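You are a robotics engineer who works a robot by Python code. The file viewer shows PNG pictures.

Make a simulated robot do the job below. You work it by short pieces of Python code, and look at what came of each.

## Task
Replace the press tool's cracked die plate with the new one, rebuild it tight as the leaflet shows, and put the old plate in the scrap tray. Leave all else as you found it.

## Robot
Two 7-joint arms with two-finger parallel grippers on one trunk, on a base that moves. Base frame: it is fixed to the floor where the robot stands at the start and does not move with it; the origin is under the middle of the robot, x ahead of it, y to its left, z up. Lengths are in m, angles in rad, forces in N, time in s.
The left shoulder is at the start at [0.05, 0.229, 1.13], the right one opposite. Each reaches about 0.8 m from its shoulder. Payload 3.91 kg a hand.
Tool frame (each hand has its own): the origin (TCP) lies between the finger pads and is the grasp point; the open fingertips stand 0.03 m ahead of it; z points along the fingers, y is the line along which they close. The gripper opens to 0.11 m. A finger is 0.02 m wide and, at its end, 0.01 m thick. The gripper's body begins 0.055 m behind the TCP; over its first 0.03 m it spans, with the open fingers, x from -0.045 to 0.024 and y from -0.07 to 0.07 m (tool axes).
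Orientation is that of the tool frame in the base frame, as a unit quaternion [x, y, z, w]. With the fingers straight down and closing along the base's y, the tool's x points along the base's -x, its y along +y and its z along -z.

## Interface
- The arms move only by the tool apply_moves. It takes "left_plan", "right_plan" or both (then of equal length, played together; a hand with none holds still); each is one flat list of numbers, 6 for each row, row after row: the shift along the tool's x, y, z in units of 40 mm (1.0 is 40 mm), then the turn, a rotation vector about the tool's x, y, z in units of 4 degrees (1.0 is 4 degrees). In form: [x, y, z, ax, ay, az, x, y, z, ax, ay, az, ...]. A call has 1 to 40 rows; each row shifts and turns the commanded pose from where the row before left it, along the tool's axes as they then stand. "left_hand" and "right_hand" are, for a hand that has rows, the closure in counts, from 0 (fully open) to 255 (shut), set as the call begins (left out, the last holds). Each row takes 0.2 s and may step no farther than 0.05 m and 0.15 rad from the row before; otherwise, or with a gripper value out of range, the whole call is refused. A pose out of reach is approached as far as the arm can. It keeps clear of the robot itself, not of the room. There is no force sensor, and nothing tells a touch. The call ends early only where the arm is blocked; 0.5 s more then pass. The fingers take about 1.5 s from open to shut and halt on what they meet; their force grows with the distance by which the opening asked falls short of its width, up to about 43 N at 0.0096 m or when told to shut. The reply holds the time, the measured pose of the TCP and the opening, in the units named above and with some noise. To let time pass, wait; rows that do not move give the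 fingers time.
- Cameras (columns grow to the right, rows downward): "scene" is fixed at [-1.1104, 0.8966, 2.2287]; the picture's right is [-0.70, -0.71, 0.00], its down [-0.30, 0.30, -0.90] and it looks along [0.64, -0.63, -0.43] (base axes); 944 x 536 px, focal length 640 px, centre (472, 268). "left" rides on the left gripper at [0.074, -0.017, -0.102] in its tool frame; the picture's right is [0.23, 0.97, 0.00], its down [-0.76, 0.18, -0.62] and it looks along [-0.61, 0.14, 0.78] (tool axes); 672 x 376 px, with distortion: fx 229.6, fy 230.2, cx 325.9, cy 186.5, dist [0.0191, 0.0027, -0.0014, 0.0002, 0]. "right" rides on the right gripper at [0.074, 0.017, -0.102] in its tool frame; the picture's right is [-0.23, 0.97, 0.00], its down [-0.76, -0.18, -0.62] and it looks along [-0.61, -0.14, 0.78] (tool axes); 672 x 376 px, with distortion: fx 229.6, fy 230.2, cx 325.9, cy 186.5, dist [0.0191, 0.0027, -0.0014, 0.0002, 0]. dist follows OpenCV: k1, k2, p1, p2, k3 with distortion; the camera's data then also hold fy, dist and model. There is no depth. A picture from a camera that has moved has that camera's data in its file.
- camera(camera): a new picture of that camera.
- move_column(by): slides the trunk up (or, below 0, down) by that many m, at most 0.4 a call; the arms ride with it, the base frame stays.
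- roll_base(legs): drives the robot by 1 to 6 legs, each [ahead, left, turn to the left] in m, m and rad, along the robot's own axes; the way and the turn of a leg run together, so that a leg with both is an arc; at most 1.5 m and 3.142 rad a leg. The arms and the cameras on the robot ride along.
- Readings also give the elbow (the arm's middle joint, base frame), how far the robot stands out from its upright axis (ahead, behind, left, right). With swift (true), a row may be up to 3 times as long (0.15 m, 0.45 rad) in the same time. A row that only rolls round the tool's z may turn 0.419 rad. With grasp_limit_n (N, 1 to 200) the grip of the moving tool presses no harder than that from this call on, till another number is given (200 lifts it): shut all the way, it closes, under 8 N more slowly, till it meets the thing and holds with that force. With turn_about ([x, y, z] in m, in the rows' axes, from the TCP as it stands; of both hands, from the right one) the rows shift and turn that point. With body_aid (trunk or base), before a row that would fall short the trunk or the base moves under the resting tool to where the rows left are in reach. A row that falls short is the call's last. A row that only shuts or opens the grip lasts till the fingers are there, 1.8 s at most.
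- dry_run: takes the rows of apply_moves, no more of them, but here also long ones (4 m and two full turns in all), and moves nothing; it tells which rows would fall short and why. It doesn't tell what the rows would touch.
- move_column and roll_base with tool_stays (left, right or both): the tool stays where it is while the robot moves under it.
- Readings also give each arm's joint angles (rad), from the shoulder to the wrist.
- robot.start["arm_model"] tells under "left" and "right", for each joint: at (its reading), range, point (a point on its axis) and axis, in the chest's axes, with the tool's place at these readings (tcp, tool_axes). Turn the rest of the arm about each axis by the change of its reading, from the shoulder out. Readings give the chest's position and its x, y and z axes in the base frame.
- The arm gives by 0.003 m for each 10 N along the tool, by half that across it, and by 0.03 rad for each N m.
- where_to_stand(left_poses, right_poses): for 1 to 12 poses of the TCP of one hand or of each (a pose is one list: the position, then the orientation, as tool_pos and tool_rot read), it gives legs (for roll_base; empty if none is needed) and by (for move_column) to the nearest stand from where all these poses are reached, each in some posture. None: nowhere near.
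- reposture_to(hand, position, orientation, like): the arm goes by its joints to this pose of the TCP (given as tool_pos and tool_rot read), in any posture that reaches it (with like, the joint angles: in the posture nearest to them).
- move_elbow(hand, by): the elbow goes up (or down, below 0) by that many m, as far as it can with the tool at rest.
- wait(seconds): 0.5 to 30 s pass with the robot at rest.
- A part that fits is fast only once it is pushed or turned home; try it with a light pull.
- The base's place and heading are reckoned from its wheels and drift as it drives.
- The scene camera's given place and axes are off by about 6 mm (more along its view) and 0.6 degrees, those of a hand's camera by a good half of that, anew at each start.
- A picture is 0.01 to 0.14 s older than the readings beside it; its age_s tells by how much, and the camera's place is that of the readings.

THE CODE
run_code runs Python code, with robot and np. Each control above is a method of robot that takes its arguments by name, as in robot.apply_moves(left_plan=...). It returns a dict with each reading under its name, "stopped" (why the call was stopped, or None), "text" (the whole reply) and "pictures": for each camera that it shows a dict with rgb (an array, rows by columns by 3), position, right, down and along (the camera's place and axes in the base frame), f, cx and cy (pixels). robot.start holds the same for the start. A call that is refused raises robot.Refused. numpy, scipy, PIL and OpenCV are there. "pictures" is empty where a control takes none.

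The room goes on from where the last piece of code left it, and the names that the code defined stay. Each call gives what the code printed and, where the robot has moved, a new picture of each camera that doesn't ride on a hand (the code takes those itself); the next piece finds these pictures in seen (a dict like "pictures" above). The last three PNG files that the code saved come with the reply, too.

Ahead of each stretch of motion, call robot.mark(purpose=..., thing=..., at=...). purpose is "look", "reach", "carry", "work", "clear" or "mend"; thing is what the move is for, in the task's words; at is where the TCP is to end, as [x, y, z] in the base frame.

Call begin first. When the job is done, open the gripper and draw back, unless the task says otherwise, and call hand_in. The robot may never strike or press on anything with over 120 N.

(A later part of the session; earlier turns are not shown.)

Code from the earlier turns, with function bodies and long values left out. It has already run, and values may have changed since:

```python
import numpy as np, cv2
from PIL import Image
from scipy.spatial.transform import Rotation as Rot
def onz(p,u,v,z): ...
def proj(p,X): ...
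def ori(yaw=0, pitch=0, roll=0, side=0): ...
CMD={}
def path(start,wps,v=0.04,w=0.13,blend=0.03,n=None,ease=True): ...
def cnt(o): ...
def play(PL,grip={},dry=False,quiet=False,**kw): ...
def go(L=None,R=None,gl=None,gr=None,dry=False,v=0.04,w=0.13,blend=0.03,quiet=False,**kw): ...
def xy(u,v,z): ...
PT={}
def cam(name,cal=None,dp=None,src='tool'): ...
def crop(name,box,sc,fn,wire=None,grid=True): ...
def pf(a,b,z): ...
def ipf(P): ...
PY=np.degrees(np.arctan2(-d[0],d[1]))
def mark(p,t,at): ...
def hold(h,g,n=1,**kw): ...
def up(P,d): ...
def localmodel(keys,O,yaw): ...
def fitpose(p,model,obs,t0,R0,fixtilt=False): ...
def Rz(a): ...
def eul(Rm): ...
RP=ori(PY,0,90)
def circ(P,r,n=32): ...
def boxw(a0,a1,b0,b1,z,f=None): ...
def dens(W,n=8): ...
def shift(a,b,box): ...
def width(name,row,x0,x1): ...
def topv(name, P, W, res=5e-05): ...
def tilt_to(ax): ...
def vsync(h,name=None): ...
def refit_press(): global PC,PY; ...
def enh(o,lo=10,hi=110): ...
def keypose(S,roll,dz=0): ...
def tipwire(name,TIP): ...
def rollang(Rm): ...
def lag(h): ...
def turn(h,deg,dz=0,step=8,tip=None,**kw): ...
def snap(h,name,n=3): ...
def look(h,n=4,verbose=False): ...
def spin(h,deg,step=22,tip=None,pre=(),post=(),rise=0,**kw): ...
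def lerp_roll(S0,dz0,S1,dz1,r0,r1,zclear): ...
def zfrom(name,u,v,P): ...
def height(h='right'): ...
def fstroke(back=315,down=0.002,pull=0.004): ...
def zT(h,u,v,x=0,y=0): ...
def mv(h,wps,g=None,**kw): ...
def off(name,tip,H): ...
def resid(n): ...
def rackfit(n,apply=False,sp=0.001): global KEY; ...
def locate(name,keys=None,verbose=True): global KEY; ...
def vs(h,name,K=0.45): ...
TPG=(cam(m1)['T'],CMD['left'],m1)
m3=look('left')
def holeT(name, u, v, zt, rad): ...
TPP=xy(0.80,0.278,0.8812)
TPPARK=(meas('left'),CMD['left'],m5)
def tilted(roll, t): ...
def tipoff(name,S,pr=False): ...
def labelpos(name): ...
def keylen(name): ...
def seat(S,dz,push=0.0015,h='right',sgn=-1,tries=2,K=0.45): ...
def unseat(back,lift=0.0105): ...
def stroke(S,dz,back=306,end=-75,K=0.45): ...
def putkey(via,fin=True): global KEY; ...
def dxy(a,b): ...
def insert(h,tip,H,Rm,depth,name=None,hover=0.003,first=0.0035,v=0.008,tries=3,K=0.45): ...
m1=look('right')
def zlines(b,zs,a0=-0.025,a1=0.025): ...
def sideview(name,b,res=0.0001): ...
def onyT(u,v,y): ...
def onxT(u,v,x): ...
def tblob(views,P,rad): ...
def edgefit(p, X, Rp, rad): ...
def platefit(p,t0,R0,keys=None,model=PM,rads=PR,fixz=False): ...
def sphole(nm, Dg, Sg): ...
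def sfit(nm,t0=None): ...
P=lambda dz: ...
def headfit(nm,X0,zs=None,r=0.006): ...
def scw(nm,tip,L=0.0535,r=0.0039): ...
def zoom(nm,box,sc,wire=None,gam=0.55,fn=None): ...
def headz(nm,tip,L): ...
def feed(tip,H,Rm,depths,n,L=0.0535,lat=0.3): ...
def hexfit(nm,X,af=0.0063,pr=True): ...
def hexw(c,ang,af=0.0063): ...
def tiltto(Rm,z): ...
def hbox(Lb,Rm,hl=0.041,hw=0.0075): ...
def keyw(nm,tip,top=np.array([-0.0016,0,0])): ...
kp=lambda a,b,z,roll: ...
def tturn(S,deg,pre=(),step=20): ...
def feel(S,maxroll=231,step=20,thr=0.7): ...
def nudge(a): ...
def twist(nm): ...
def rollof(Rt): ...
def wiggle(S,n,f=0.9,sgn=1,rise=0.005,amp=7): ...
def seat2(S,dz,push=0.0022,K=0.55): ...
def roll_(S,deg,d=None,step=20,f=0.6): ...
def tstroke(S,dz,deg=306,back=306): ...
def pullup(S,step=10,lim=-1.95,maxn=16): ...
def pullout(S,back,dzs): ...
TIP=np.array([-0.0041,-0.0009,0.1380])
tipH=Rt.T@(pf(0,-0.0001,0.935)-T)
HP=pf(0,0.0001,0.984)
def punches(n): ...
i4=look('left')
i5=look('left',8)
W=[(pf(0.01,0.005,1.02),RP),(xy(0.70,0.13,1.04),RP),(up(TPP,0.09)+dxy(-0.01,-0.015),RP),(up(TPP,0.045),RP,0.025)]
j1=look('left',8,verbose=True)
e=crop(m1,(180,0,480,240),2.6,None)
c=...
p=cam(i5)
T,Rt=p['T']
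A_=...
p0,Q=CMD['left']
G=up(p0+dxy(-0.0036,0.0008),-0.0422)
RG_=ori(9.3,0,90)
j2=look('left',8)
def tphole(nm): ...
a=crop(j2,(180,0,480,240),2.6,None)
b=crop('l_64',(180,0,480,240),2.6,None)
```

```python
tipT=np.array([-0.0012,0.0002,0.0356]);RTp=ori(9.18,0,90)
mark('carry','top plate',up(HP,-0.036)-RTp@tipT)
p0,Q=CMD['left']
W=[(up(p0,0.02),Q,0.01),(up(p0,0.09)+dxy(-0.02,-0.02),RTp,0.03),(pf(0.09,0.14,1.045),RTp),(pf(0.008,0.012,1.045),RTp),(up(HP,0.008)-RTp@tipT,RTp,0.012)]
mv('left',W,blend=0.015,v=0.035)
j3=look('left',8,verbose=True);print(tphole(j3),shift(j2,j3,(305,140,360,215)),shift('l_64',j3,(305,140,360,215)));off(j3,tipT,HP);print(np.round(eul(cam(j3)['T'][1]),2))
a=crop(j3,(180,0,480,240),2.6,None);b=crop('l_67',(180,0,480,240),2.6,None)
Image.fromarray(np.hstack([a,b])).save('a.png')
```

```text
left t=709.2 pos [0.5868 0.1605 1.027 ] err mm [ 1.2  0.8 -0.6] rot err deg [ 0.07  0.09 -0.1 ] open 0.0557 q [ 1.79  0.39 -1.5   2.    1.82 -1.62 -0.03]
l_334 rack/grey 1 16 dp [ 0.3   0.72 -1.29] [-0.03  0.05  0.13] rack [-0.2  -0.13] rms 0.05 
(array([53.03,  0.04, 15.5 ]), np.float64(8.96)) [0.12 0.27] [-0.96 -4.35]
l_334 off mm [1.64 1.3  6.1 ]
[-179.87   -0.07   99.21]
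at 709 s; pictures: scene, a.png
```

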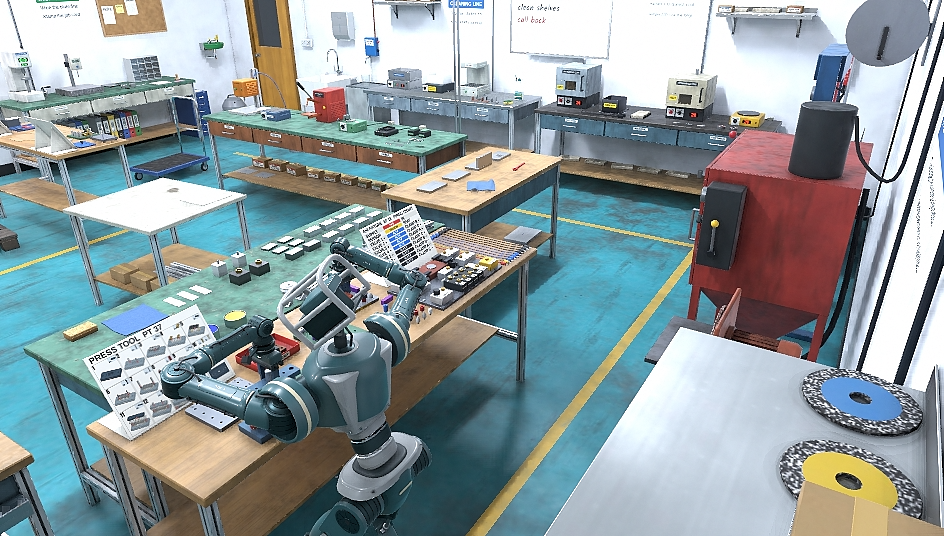

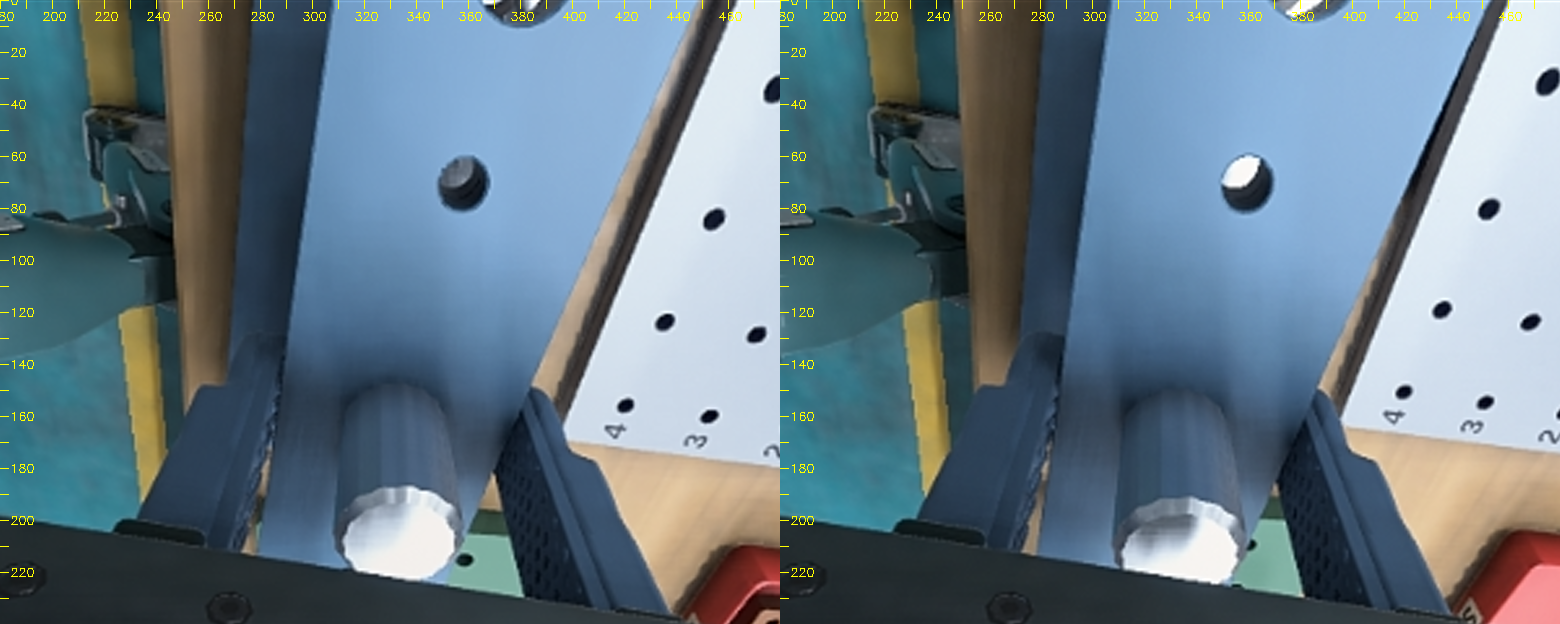

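```python
HP=pf(0.0002,0.0001,0.984)
ok,j4=insert('left',tipT,HP,RTp,0.005,name=j3,K=0.7,first=0.0055,hover=0.004)
n=j4;d=off(n,tipT,HP)
if ok:
  for dd in (24,37.5):
    p0,Q=CMD['left'];mv('left',[(up(p0-dxy(d[0],d[1])/1000*0.4,(-dd-d[2])/1000),Q,0.008 if dd<30 else 0.005)],blend=0,quiet=True)
    n=look('left');d=off(n,tipT,HP);print('  ',shift(j3,n,(305,140,360,215)),'press %.1f'%((cam(n)['T'][0][2]-CMD['left'][0][2])*1000),np.round(eul(cam(n)['T'][1]),2))
    if d[2]>-dd+3: break
j5=n
a=crop(j5,(180,0,480,240),2.6,None);b=crop('l_64',(180,0,480,240),2.6,None)
Image.fromarray(np.hstack([a,b])).save('a.png')
```

```text
l_334 off mm [1.44 1.3  6.1 ]
l_335 off mm [-0.24 -0.29 -4.22]
l_335 off mm [-0.24 -0.29 -4.22]
l_336 off mm [ -0.31  -0.07 -24.96]
   [0.39 0.26] press 0.3 [-179.81   -0.16   99.25]
l_337 off mm [ -0.02   0.09 -34.39]
   [0.51 0.15] press 3.4 [179.94  -0.11  99.22]
at 713 s; pictures: scene, a.png
```

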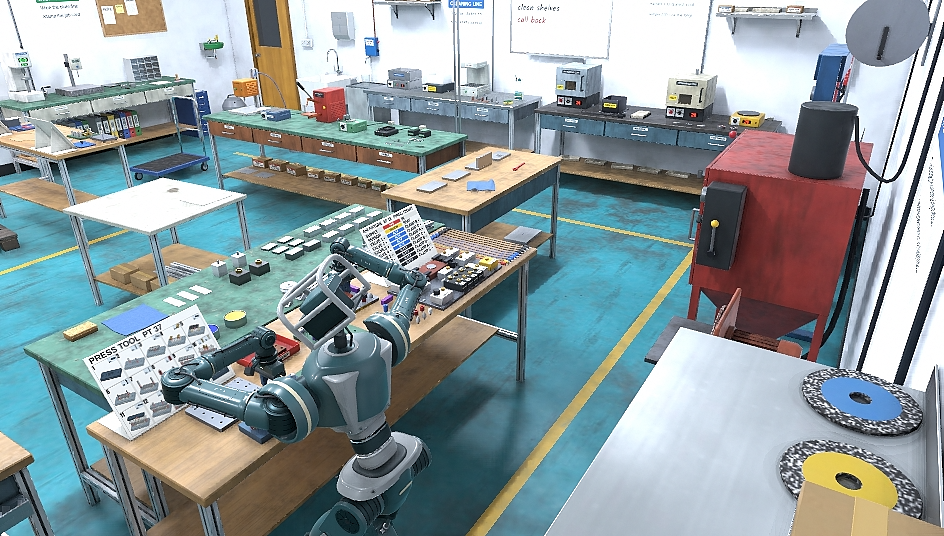

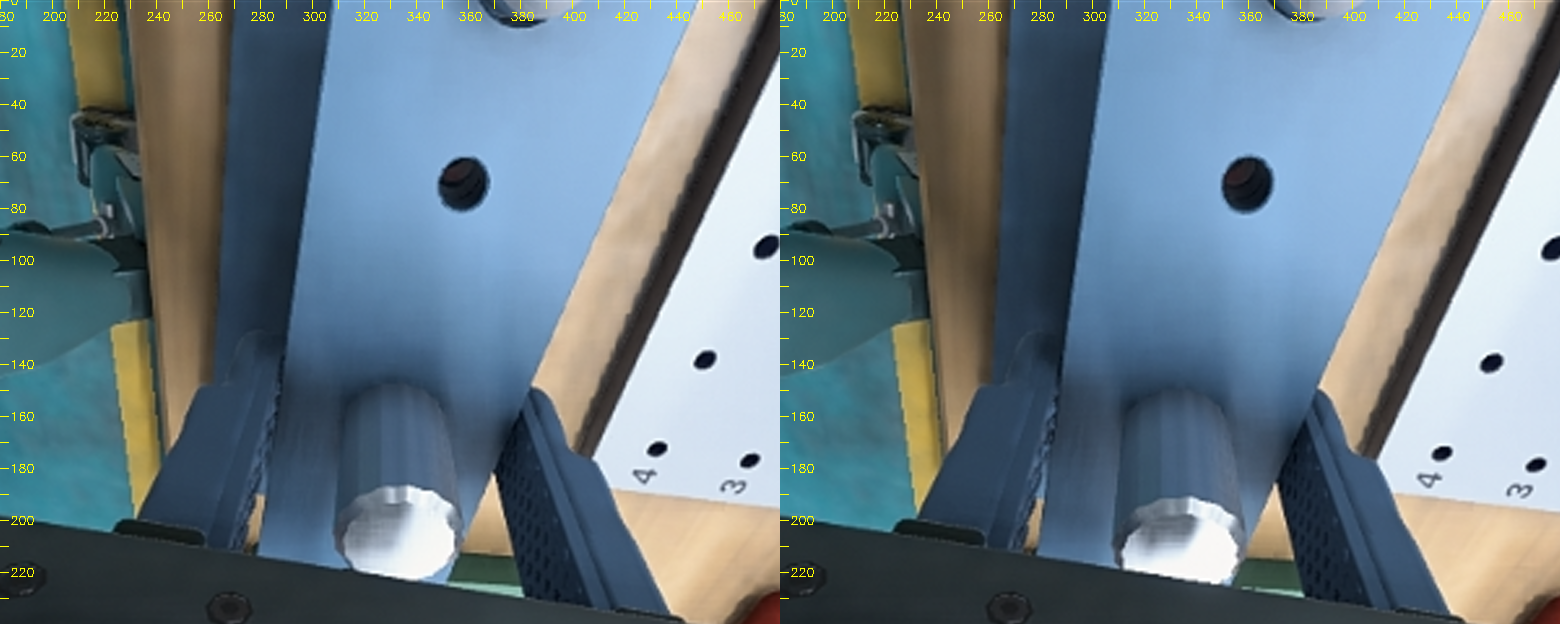

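```python
mark('clear','top plate',up(CMD['left'][0],0.05))
p0,Q=CMD['left']
play({'left':[(p0,Q),(p0,Q),(p0,Q),(up(p0,0.008),Q),(up(p0,0.025),Q),(up(p0,0.045),Q)]},{'left':cnt(0.074)},quiet=True)
j6=look('left',16,verbose=True);vs('left',j6,0.7)
def tpz(nm):
    p=cam(nm);o=[]
    for b in (0.054,-0.054):
        A_=edgefit(p,pf(0.0004,b,0.9668),np.eye(3),0.0044);o.append(A_[0]);print(nm,b,(ipf(A_[0])*1000).round(2),round(A_[1]*2000,2),round(A_[2],2))
    k=0.108/np.linalg.norm(o[0]-o[1]);c=p['position'];print('   z from pitch',(c+(o[0]-c)*k)[2],(ipf(c+((o[0]+o[1])/2-c)*k)*1000).round(2))
tpz(j6)
for nm in ('l_61','l_63'):
    print(nm,(ipf(cam(nm)['T'][0])*1000).round(1))
    try: tpz(nm)
    except Exception as ex: print(ex)
a=crop(j6,(180,0,480,240),2.6,None);b=crop('l_63',(180,0,480,240),2.6,None)
Image.fromarray(np.hstack([a,b])).save('a.png')
for roll in (90,45,0):
    print(roll);go(L=[(pf(0.04,-0.1,1.04),RP),(np.r_[PT['k11'][:2],0.99],ori(PY,0,roll)),(np.r_[PT['k11'][:2],0.905],ori(PY,0,roll))],dry=True)
```

```text
l_338 rack/grey 1 16 dp [ 0.72 -0.9   0.18] [-0.12 -0.03  0.02] rack [-0.09  0.1 ] rms 0.05 
l_338 0.054 [  0.4   53.58 966.8 ] 8.97 0.06
l_338 -0.054 [  0.37 -54.64 966.8 ] 8.8 0.04
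   z from pitch 0.9671304570448683 [  0.34  -0.38 967.13]
l_61 [   1.8   -1.  1030.6]
l_61 0.054 [  0.42  54.18 966.8 ] 9.03 0.08
l_61 -0.054 [  0.41 -53.86 966.8 ] 8.78 0.04
   z from pitch 0.9668622794421722 [  0.41   0.19 966.86]
l_63 [  0.9   0.7 981. ]
l_63 0.054 [  0.36  54.21 966.8 ] 8.86 0.06
l_63 -0.054 [ -0.03 -52.45 966.8 ] 9.05 0.16
   z from pitch 0.9653236056434367 [  0.41  -0.04 965.32]
90
9 rows: every row is in reach
45
12 rows: every row is in reach
0
18 rows: every row is in reach
at 714 s; pictures: scene, a.png
```

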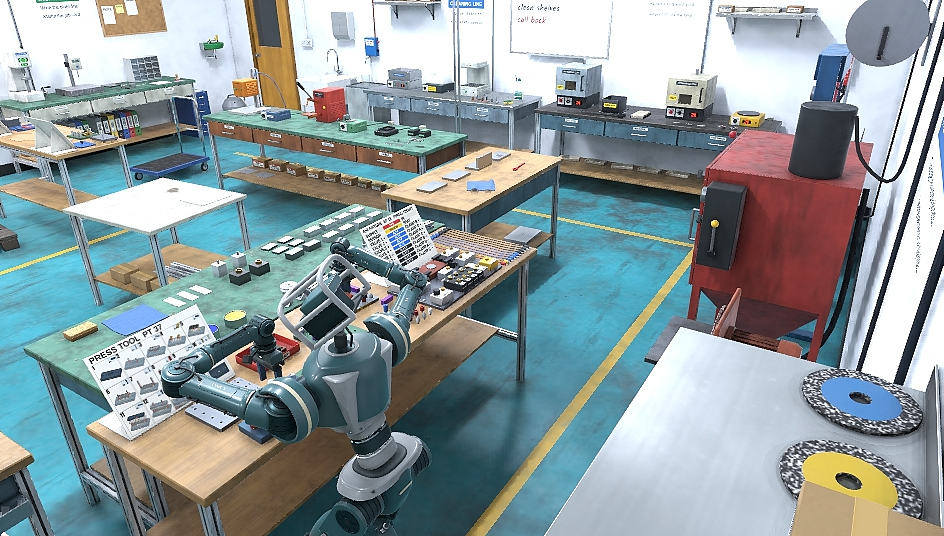

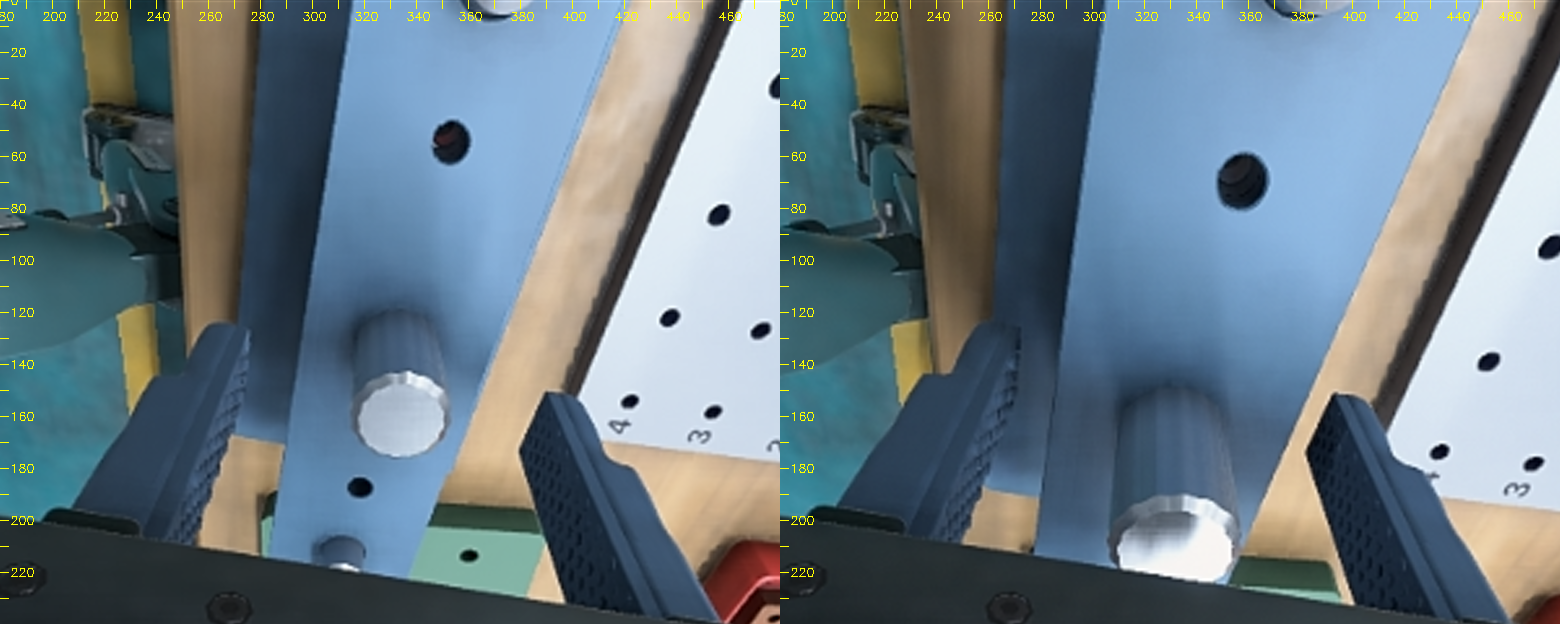

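```python
Hd=pf(0.0438,-0.2162,0.8829);K1=up(Hd,0.0228)
mark('reach','short screw',K1)
W=[(pf(0.004,-0.02,1.046),RP),(pf(0.03,-0.14,1.035),RP),(pf(0.043,-0.208,0.985),RP),(up(K1,0.045),RP),(up(K1,0.022),RP,0.02)]
go(L=W,gl=cnt(0.024),blend=0.015,dry=True);go(L=W,gl=cnt(0.024),blend=0.015)
k1_=look('left',12,verbose=True);print(ipf(cam(k1_)['T'][0]),ipf(CMD['left'][0]))
c,ang=hexfit(k1_,Hd)
Image.fromarray(np.hstack([zoom(k1_,(290,100,370,180),7,gam=0.8,wire=[circ(Hd,0.006),(hexw(c,ang),(255,0,0))]),crop(k1_,(200,0,480,280),2,None)])).save('a.png')
```

```text
9 rows: every row is in reach
left t=716.8 pos [ 0.6647 -0.0507  0.9284] err mm [ 0.9 -2.8  0.7] rot err deg [0.32 0.03 0.03] open 0.0245 q [ 1.64 -0.35 -1.69  1.18  1.68 -1.47 -0.12]
l_339 rack/grey 6 0 dp [0.06 1.69 0.81] [-0.08 -0.05 -0.1 ] rack [-0. -0.] rms 0.15 
[ 0.0445 -0.2174  0.9292] [ 0.0438 -0.2162  0.9277]
l_339 centre [  43.8  -216.21  882.9 ] corner angle 39.2 (fit 39.1) amp 0.09
at 717 s; pictures: scene, a.png
```

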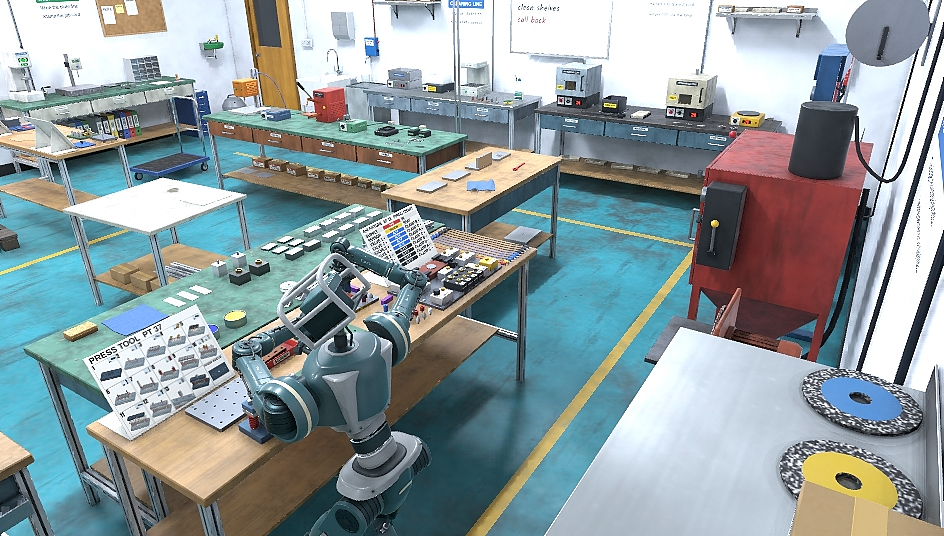

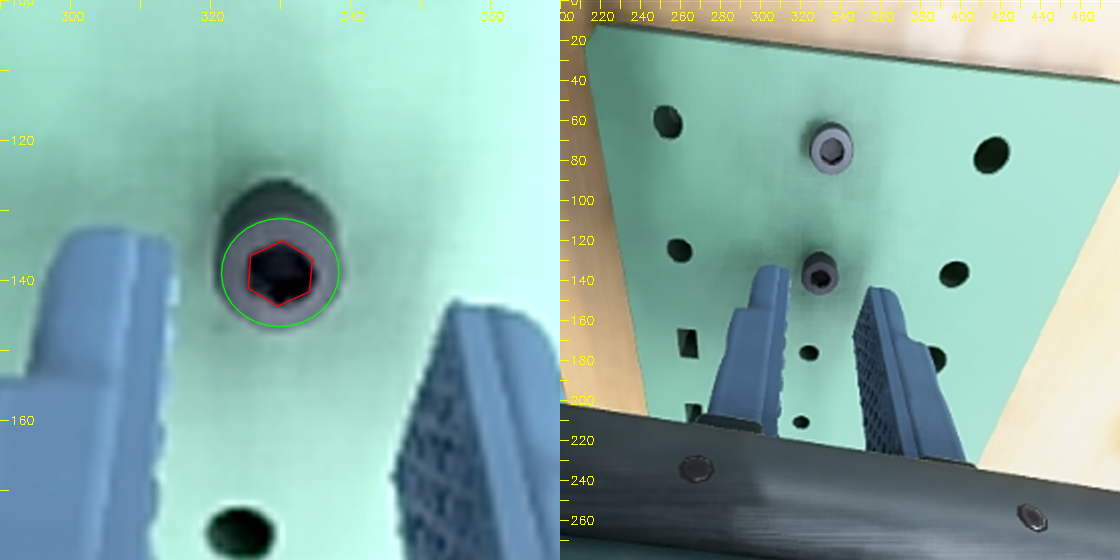

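```python
vs('left',k1_,0.65)
mv('left',[(K1,RP,0.012)],quiet=True)
hold('left',255)
k2_=look('left',8);T,Rt=cam(k2_)['T'];print(Rt.T@(Hd-T))
headS=Rt.T@(Hd-T);headS[1]=0.0;tipL=headS+[0,0,0.0315]
HTL=pf(0.0004,0.0538,0.9671);RL_=ori(PY,0,54)
mark('carry','short screw',up(HTL,-0.018)-RL_@tipL)
p0,Q=CMD['left']
W=[(up(p0,0.028),Q,0.012),(pf(0.044,-0.195,1.0),RP),(pf(0.042,-0.115,1.052),ori(PY,0,80)),(pf(0.034,0.0,1.054),ori(PY,0,62)),(up(HTL,0.02)-RL_@tipL+dxy(0.005,-0.004),RL_),(up(HTL,0.007)-RL_@tipL,RL_,0.01)]
mv('left',W,blend=0.012)
k3_=look('left',16,verbose=True);off(k3_,tipL,HTL);print(headz(k3_,tipL,0.0315))
a=zoom(k3_,(280,80,380,190),6,gam=0.8);b=zoom(k3_,(312,112,346,152),16.5,gam=0.8,wire=scw(k3_,tipL,L=0.0315,r=0.0032)[:1]+[(circ(HTL,0.0044),(255,0,0))])
Image.fromarray(np.hstack([a,b])).save('a.png')
```

```text
left t=718.6 pos [ 0.6631 -0.0497  0.9085] err mm [-0.7 -1.8  2.8] rot err deg [-0.16 -0.01  0.03] open 0.0115 q [ 1.6  -0.35 -1.72  1.19  1.65 -1.43 -0.11]
[0.001  0.0012 0.024 ]
left t=721.8 pos [0.5776 0.2146 1.0294] err mm [-0.9  3.7 -0.2] rot err deg [ 0.04  0.11 -0.03] open 0.0115 q [ 1.85  0.57 -1.55  2.09  1.86 -1.61  0.5 ]
l_341 rack/grey 0 13 dp [ 0.49 -0.5  -0.34] [-0.01 -0.03  0.01] rack [0. 0.] rms 0.06 
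l_341 off mm [0.02 3.27 6.49]
[0.2 0.9]
at 722 s; pictures: scene, a.png
```

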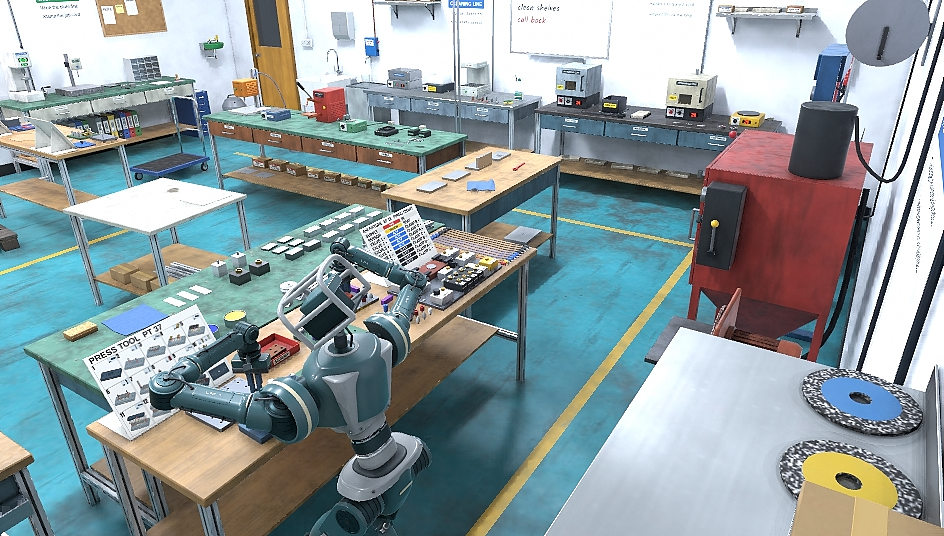

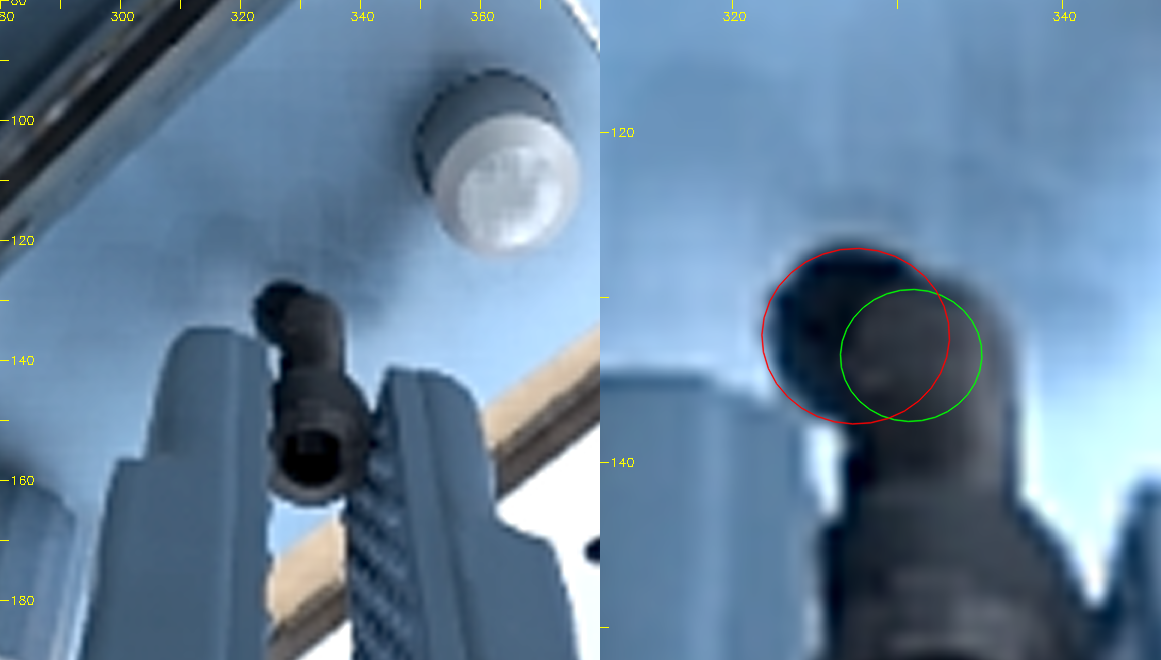

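```python
tip1=tipL+[0.0008,0.00055,0];headS[1]=0.0003;tipL=headS+[0,0,0.0315]
ok,k4_=insert('left',tip1,HTL,RL_,0.0035,name=k3_,K=0.8,first=0.004,hover=0.002)
n=k4_;print(ok,headz(n,tipL,0.0315))
if ok:
    tp_=(tip1+tipL)/2;d=off(n,tp_,HTL);p0,Q=CMD['left']
    mv('left',[(up(p0-dxy(d[0],d[1])/1000*0.45,(-18-d[2])/1000),Q,0.005)],blend=0,quiet=True)
    n=look('left',8);d=off(n,tp_,HTL);print('   head shift px',headz(n,tipL,0.0315),'press %.1f'%((cam(n)['T'][0][2]-CMD['left'][0][2])*1000))
k5_=n
zoom(k5_,(280,80,380,190),7,wire=scw(k5_,tipL,L=0.0315)[1:],fn='a.png',gam=0.8);
```

```text
l_341 off mm [-0.    4.24  6.49]
l_342 off mm [-1.13 -0.55  0.77]
l_343 off mm [ 0.6  -1.06 -3.63]
True [-0.4  0.8]
l_343 off mm [ 0.73 -1.46 -3.64]
l_344 off mm [  0.03  -1.15 -17.36]
   head shift px [-0.3  0.8] press 1.0
at 725 s; pictures: scene, a.png
```

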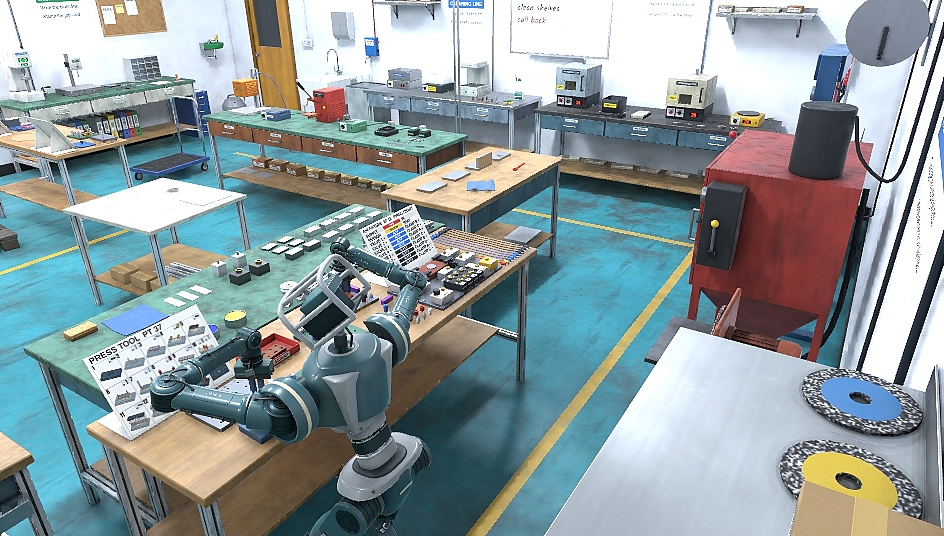

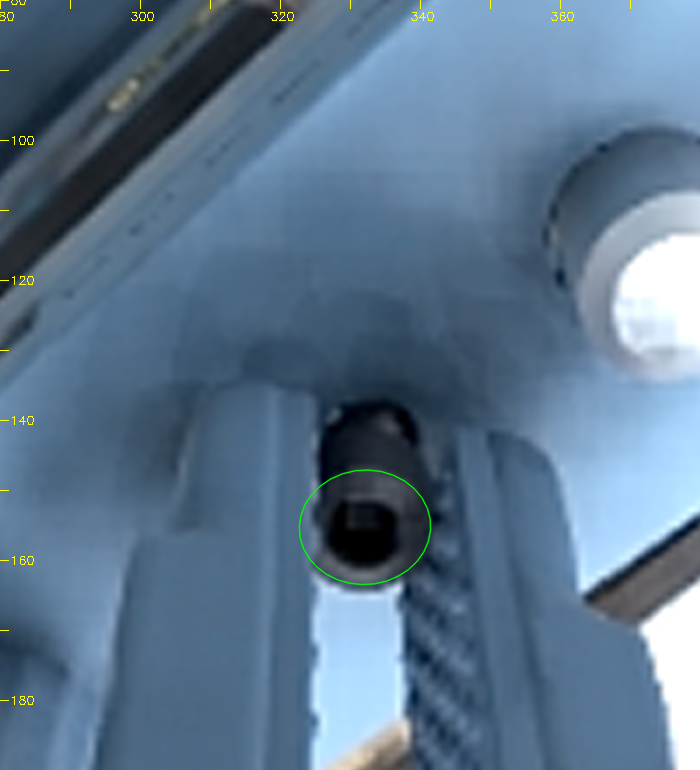

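```python
mark('clear','short screw',up(CMD['left'][0],0.03))
p0,Q=CMD['left']
play({'left':[(p0,Q),(p0,Q),(up(p0,0.004),Q),(up(p0,0.018),Q)]},{'left':cnt(0.022)},quiet=True)
k6_=look('left',16);vs('left',k6_,0.6)
cL,angL=hexfit(k6_,pf(0.0004,0.054,0.9805))
Hd=pf(0.0384,-0.1745,0.8829);K2=up(Hd,0.0228);RK2=ori(PY,0,38)
mark('reach','short screw',K2)
W=[(pf(0.02,0.04,1.045),RL_),(pf(0.042,-0.02,1.048),ori(PY,0,48)),(pf(0.048,-0.14,1.03),RK2),(pf(0.04,-0.173,0.985),RK2),(up(K2,0.045),RK2),(up(K2,0.022),RK2,0.02)]
go(L=W,blend=0.015)
k7_=look('left',16,verbose=True);print(ipf(cam(k7_)['T'][0]),ipf(CMD['left'][0]))
c,ang=hexfit(k7_,Hd)
Image.fromarray(np.hstack([zoom(k6_,(295,110,365,180),6,gam=0.8,wire=[circ(pf(0.0004,0.054,0.9805),0.006),(hexw(cL,angL),(255,0,0))]),zoom(k7_,(295,105,365,175),6,gam=0.8,wire=[circ(Hd,0.006),(hexw(c,ang),(255,0,0))])])).save('a.png');crop(k7_,(0,0,672,376),1.5,'b.png');
```

```text
l_345 centre [  0.87  54.09 980.5 ] corner angle 13.2 (fit 27.3) amp 0.08
left t=728.5 pos [ 0.6538 -0.0106  0.9267] err mm [ 2. -3. -1.] rot err deg [0.   0.   0.08] open 0.0214 q [ 1.7  -0.22 -1.73  1.38  1.73 -1.41  0.83]
l_346 rack/grey 4 11 dp [ 0.4   1.13 -0.23] [-0.06 -0.02 -0.1 ] rack [0.26 0.1 ] rms 0.08 
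[ 0.0404 -0.1767  0.9265] [ 0.0384 -0.1745  0.9277]
l_346 centre [  38.07 -174.96  882.9 ] corner angle 36.5 (fit 18.7) amp 0.03
at 729 s; pictures: scene, a.png, b.png
```

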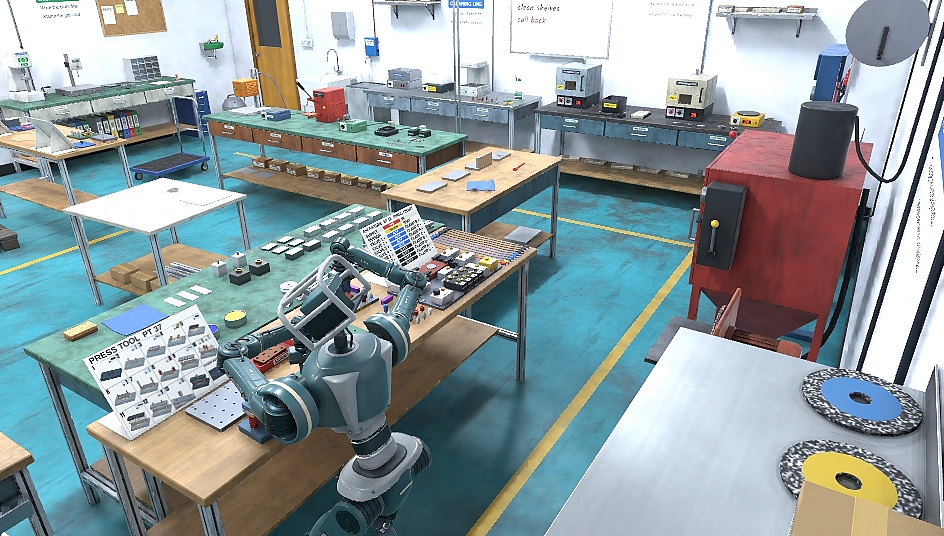

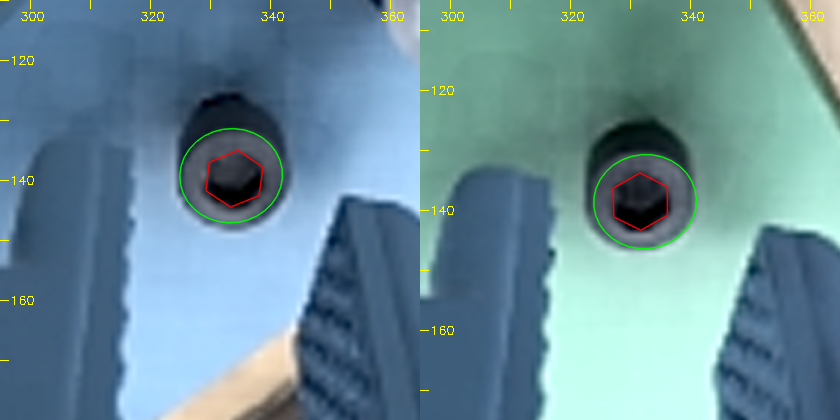

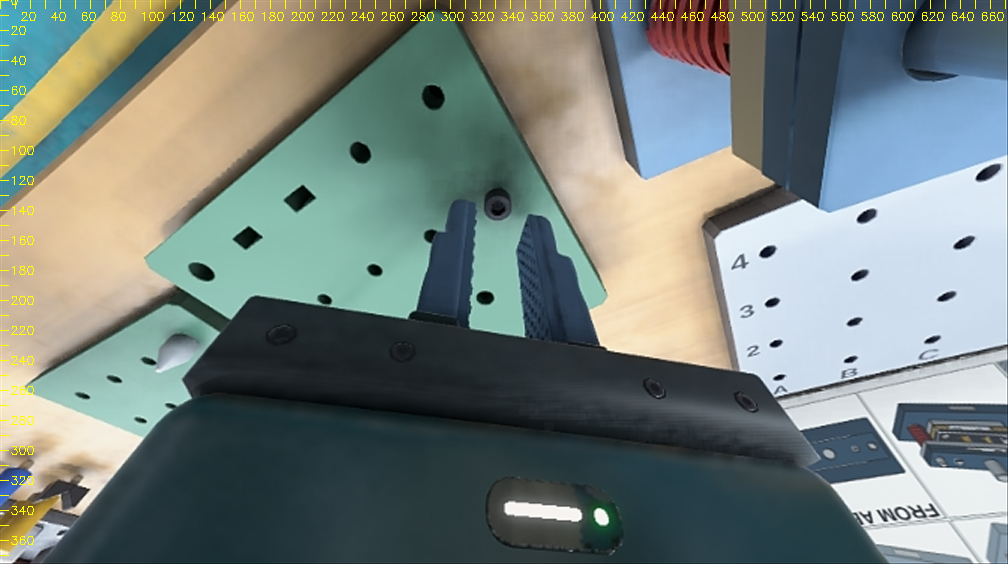

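```python
c2_,ang2=hexfit(k1_,Hd);c3_,ang3=hexfit(k2_,Hd)
vs('left',k7_,0.7);K2=up(c,0.0226)
mv('left',[(K2,RK2,0.012)],quiet=True)
hold('left',255)
k8_=look('left',8);T,Rt=cam(k8_)['T'];print(Rt.T@(c-T))
headS=Rt.T@(c-T);headS[1]=0.0003;tipL=headS+[0,0,0.0315]
rollR=38+((ang2-15+30)%60-30);print('roll',rollR)
HTR=pf(0.0004,-0.0542,0.9671);RR_=ori(PY,0,rollR)
mark('carry','short screw',up(HTR,-0.018)-RR_@tipL)
p0,Q=CMD['left']
W=[(up(p0,0.028),Q,0.012),(pf(0.042,-0.17,1.0),Q),(pf(0.04,-0.12,1.052),RR_),(up(HTR,0.026)-RR_@tipL+dxy(0.012,-0.004),RR_),(up(HTR,0.007)-RR_@tipL,RR_,0.01)]
mv('left',W,blend=0.012)
k9_=look('left',16,verbose=True);off(k9_,tipL,HTR);print(headz(k9_,tipL,0.0315))
a=zoom(k9_,(280,80,380,190),6,gam=0.8);b=zoom(k9_,(312,112,346,152),16.5,gam=0.8,wire=scw(k9_,tipL,L=0.0315,r=0.0032)[:1]+[(circ(HTR,0.0044),(255,0,0))])
Image.fromarray(np.hstack([a,b])).save('a.png');zoom(k8_,(420,0,672,200),4,gam=0.8,fn='b.png');
```

```text
l_339 centre [  37.67 -174.95  882.9 ] corner angle 43.7 (fit 39.2) amp 0.01
l_340 centre [  37.59 -174.97  882.9 ] corner angle 8.6 (fit 37.5) amp 0.03
left t=730.3 pos [ 0.6498 -0.0071  0.9066] err mm [-1.8  1.1  1.1] rot err deg [ 0.    0.   -0.03] open 0.0119 q [ 1.68 -0.21 -1.78  1.4   1.72 -1.36  0.84]
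[-0.0013  0.      0.0231]
roll 66.71432497549054
left t=733.3 pos [0.5908 0.1056 1.0291] err mm [-3.3 -0.4  0.4] rot err deg [ 0.1  -0.06  0.12] open 0.0119 q [ 1.83  0.21 -1.53  1.89  1.84 -1.58  0.44]
l_348 rack/grey 2 19 dp [-0.04 -0.46 -0.71] [-0.06  0.03 -0.01] rack [0.12 0.21] rms 0.05 
l_348 off mm [-3.4  -0.27  6.67]
[0.8 0.8]
at 733 s; pictures: scene, a.png, b.png
```

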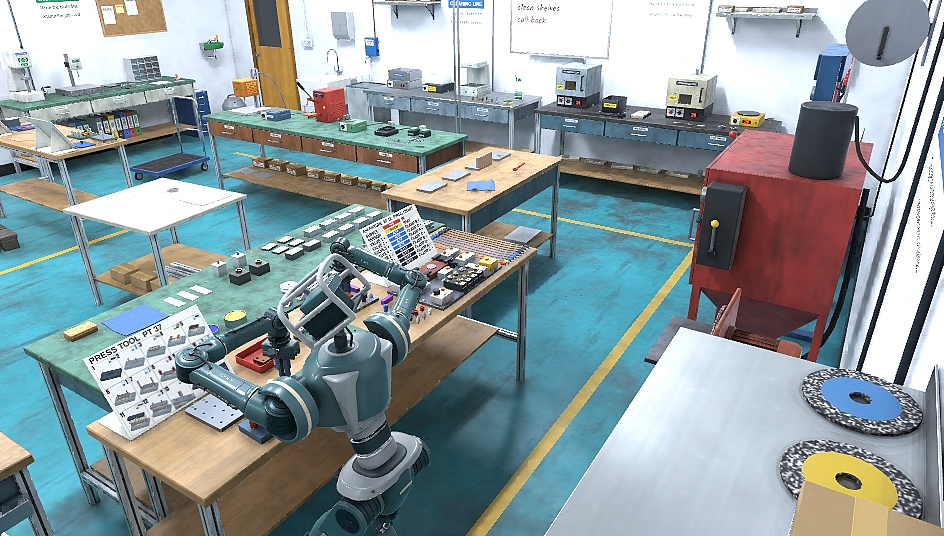

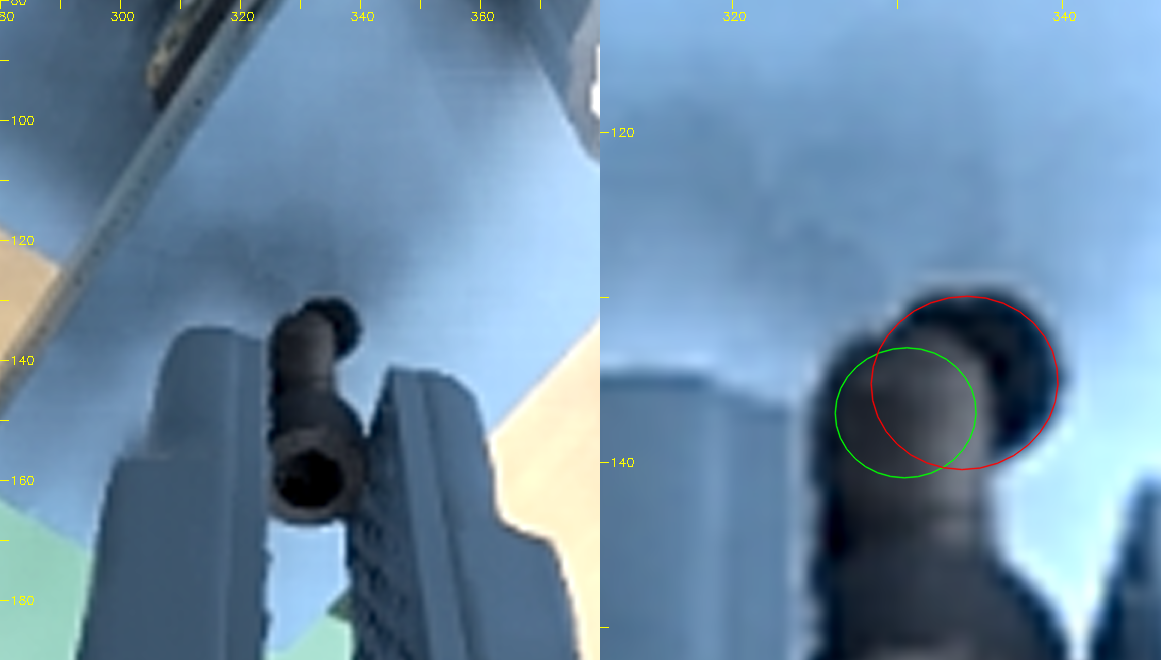

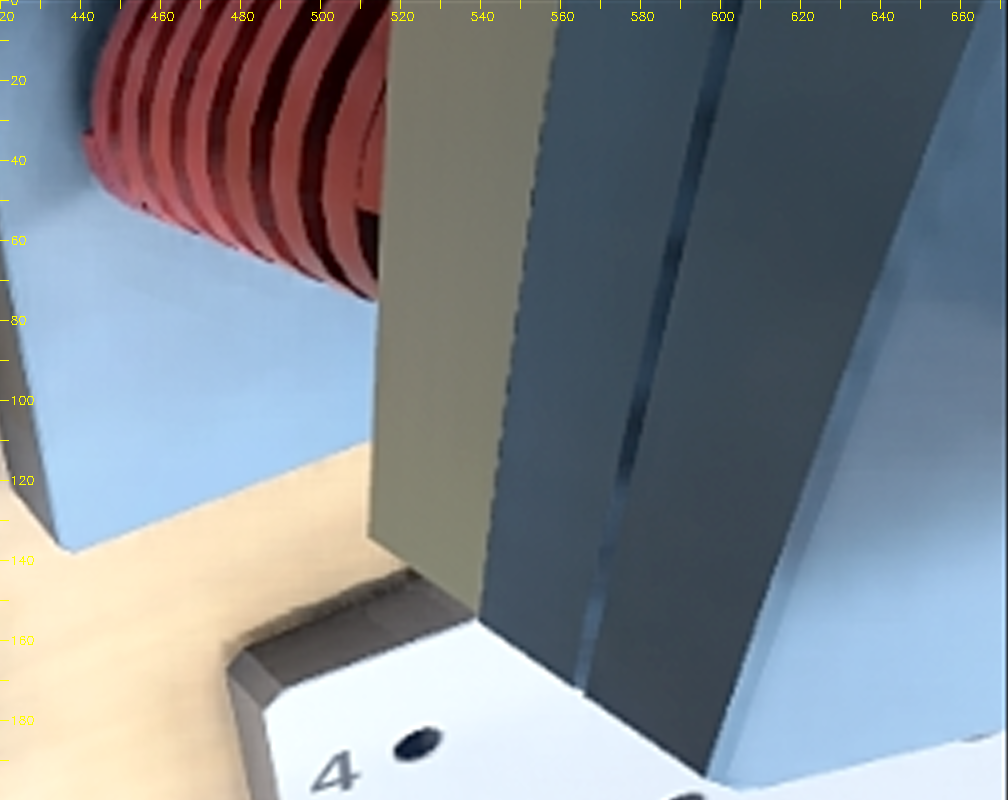

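```python
tip1=tipL+[0.001,-0.0002,0];HTR=pf(0.0006,-0.054,0.9671)
ok,ka_=insert('left',tip1,HTR,RR_,0.0035,name=k9_,K=0.8,first=0.004,hover=0.0028)
n=ka_;print(ok,headz(n,tipL,0.0315))
if ok:
    tp_=(tip1+tipL)/2;d=off(n,tp_,HTR);p0,Q=CMD['left']
    mv('left',[(up(p0-dxy(d[0],d[1])/1000*0.45,(-18-d[2])/1000),Q,0.005)],blend=0,quiet=True)
    n=look('left',16);d=off(n,tp_,HTR);print('   head shift px',headz(n,tipL,0.0315),'press %.1f'%((cam(n)['T'][0][2]-CMD['left'][0][2])*1000))
kb_=n
T,Rt=cam(kb_)['T'];cR,angR=hexfit(kb_,T+Rt@headS)
zoom(kb_,(300,125,360,185),11,wire=[hexw(cR,angR)],fn='a.png',gam=0.7);
```

```text
l_348 off mm [-4.18  0.37  6.67]
l_349 off mm [ 0.97 -0.54 -2.72]
True [0.6 0.7]
l_349 off mm [ 1.26 -0.96 -2.72]
l_350 off mm [ -0.28   0.56 -18.53]
   head shift px [0.5 0.7] press 0.7
l_350 centre [  0.95 -54.22 980.06] corner angle 37.0 (fit 38.8) amp 0.03
at 736 s; pictures: scene, a.png
```

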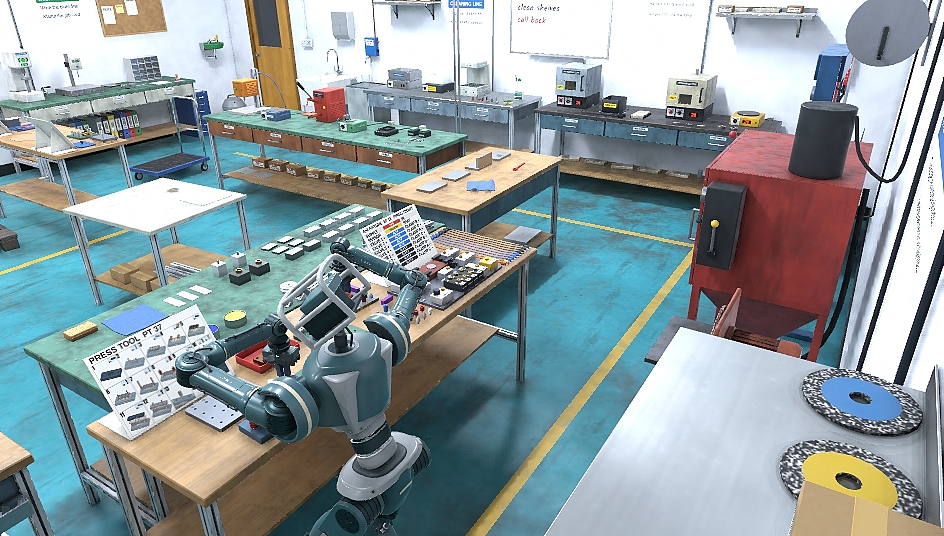

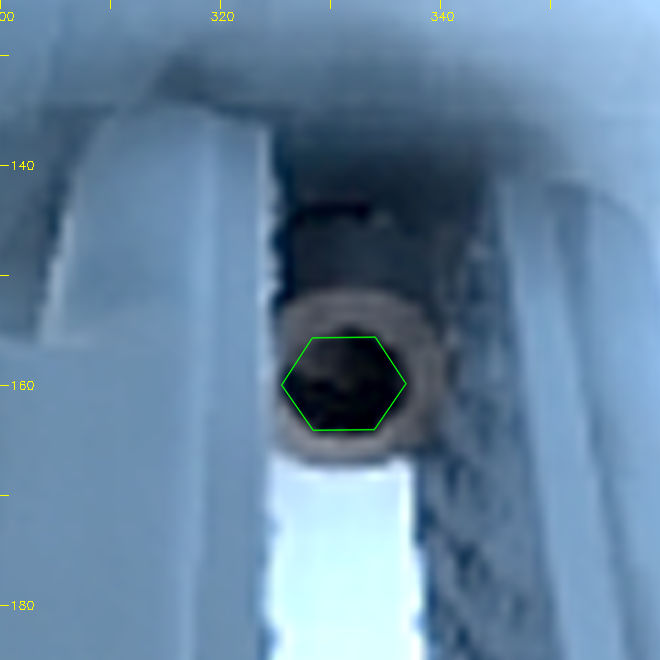

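```python
mark('clear','short screw',up(CMD['left'][0],0.03))
p0,Q=CMD['left']
play({'left':[(p0,Q),(p0,Q),(up(p0,0.004),Q),(up(p0,0.02),Q),(up(p0,0.038),Q)]},{'left':cnt(0.024)},quiet=True)
kc_=look('left',30);vs('left',kc_,0.6)
cR,angR=hexfit(kc_,pf(0.0006,-0.054,0.9803))
u,v=np.round(proj(cam(kc_),cR)[0]).astype(int)
Image.fromarray(np.hstack([zoom(kc_,(u-12,v-12,u+12,v+12),16),zoom(kc_,(u-12,v-12,u+12,v+12),16,wire=[hexw(cR,angR),circ(cR,0.006)])])).save('a.png')
def viewpose(roll,tilt,dist):
    R1=ori(PY,0,roll);Rm=R1@Rot.from_euler('y',-tilt,degrees=True).as_matrix()
    dv=Rm@np.array([-np.sin(np.radians(8)),0.0,np.cos(np.radians(8))]);C=pf(0,0,0.935)-dv*dist
    return C-Rm@np.array([0.074,-0.017,-0.102]),Rm
for roll,tilt,dist in ((66,40,0.42),(55,40,0.42),(66,30,0.45)):
    LV=viewpose(roll,tilt,dist);print(roll,tilt,ipf(LV[0]),LV[0],LV[1][:,2])
    go(L=[(pf(-0.01,0.0,1.075),Q),LV],dry=True)
```

```text
l_351 centre [  0.81 -53.56 980.3 ] corner angle 10.2 (fit 12.5) amp 0.03
66 40 [-0.0617  0.1804  1.1855] [0.4962 0.3266 1.1855] [ 0.3521 -0.5378 -0.766 ]
9 rows: every row is in reach
55 40 [-0.095   0.1653  1.1855] [0.4658 0.3064 1.1855] [ 0.4482 -0.4607 -0.766 ]
9 rows: every row is in reach
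66 30 [-0.0503  0.1549  1.2383] [0.5115 0.3033 1.2383] [ 0.2739 -0.4183 -0.866 ]
9 rows: every row is in reach
at 738 s; pictures: scene, a.png
```

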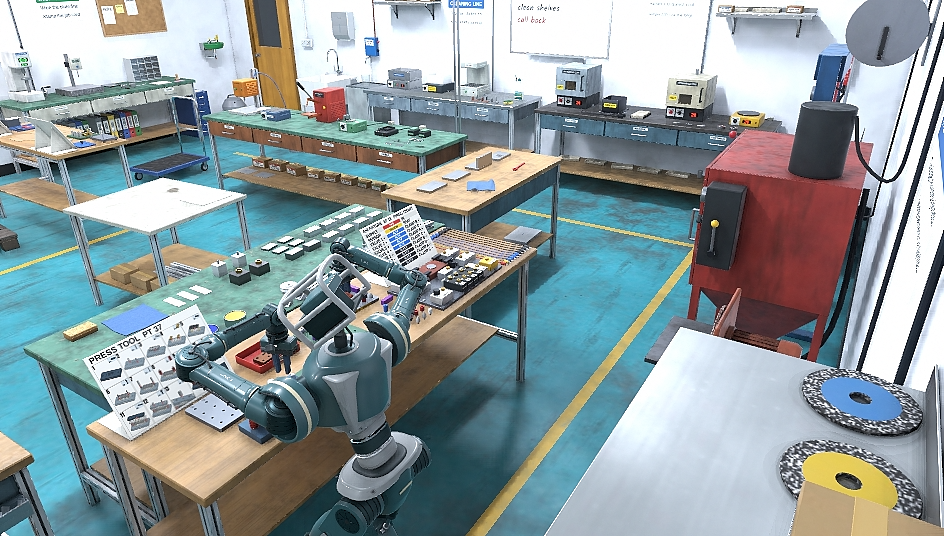

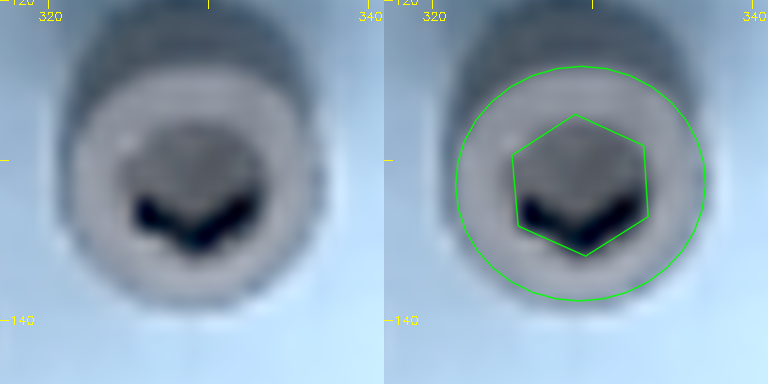

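```python
SRK=pf(0.0003,-0.0538,0.9744);SLK=pf(0.0002,0.0541,0.9744)
Rw=[keypose(pf(0.07,-0.22,1.0),-30),keypose(pf(0.012,-0.066,1.003),-66),keypose(SRK,-71,0.019),keypose(SRK,-71,0.0115)+(0.008,)]
print(ipf(CMD['right'][0]+CMD['right'][1]@TIP))
for roll,tilt,dist in ((66,55,0.48),(58,58,0.48)):
    LV=viewpose(roll,tilt,dist);print(roll,tilt,ipf(LV[0]),LV[0],LV[1][:,2])
    Lw=[(pf(-0.01,0.0,1.07),Q),LV]
    PLl=path(CMD['left'],Lw,0.04,0.13,0.02);PRr=[CMD['right']]*3+list(path(CMD['right'],Rw,0.04,0.13,0.015))
    m=max(len(PRr),len(PLl));print([round(float(np.linalg.norm(PRr[min(i,len(PRr)-1)][0][:2]-PLl[min(i,len(PLl)-1)][0][:2])),2) for i in range(m)])
    play({'left':PLl,'right':PRr},dry=True)
```

```text
[ 0.1099 -0.4427  0.972 ]
66 55 [-0.1072  0.2825  1.155 ] [0.435  0.4202 1.155 ] [ 0.4487 -0.6854 -0.5736]
[0.42, 0.45, 0.49, 0.5, 0.5, 0.5, 0.5, 0.5, 0.5, 0.5, 0.49, 0.46, 0.43, 0.4, 0.37, 0.36, 0.36]
17 rows: every row is in reach
58 58 [-0.1513  0.2743  1.1389] [0.3927 0.405  1.1389] [ 0.5587 -0.638  -0.5299]
[0.42, 0.45, 0.49, 0.51, 0.51, 0.51, 0.51, 0.51, 0.51, 0.51, 0.5, 0.47, 0.44, 0.4, 0.38, 0.36, 0.36]
17 rows: left hand would fall short: row 7, 8 (row 7: joint 4 at its end (1 is at the shoulder); short by 0.019 m and 0.07 rad; another posture of the arm reaches the last pose; with body_aid the robot looks for a place from which the rows are in reach)
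at 738 s; pictures: scene
```

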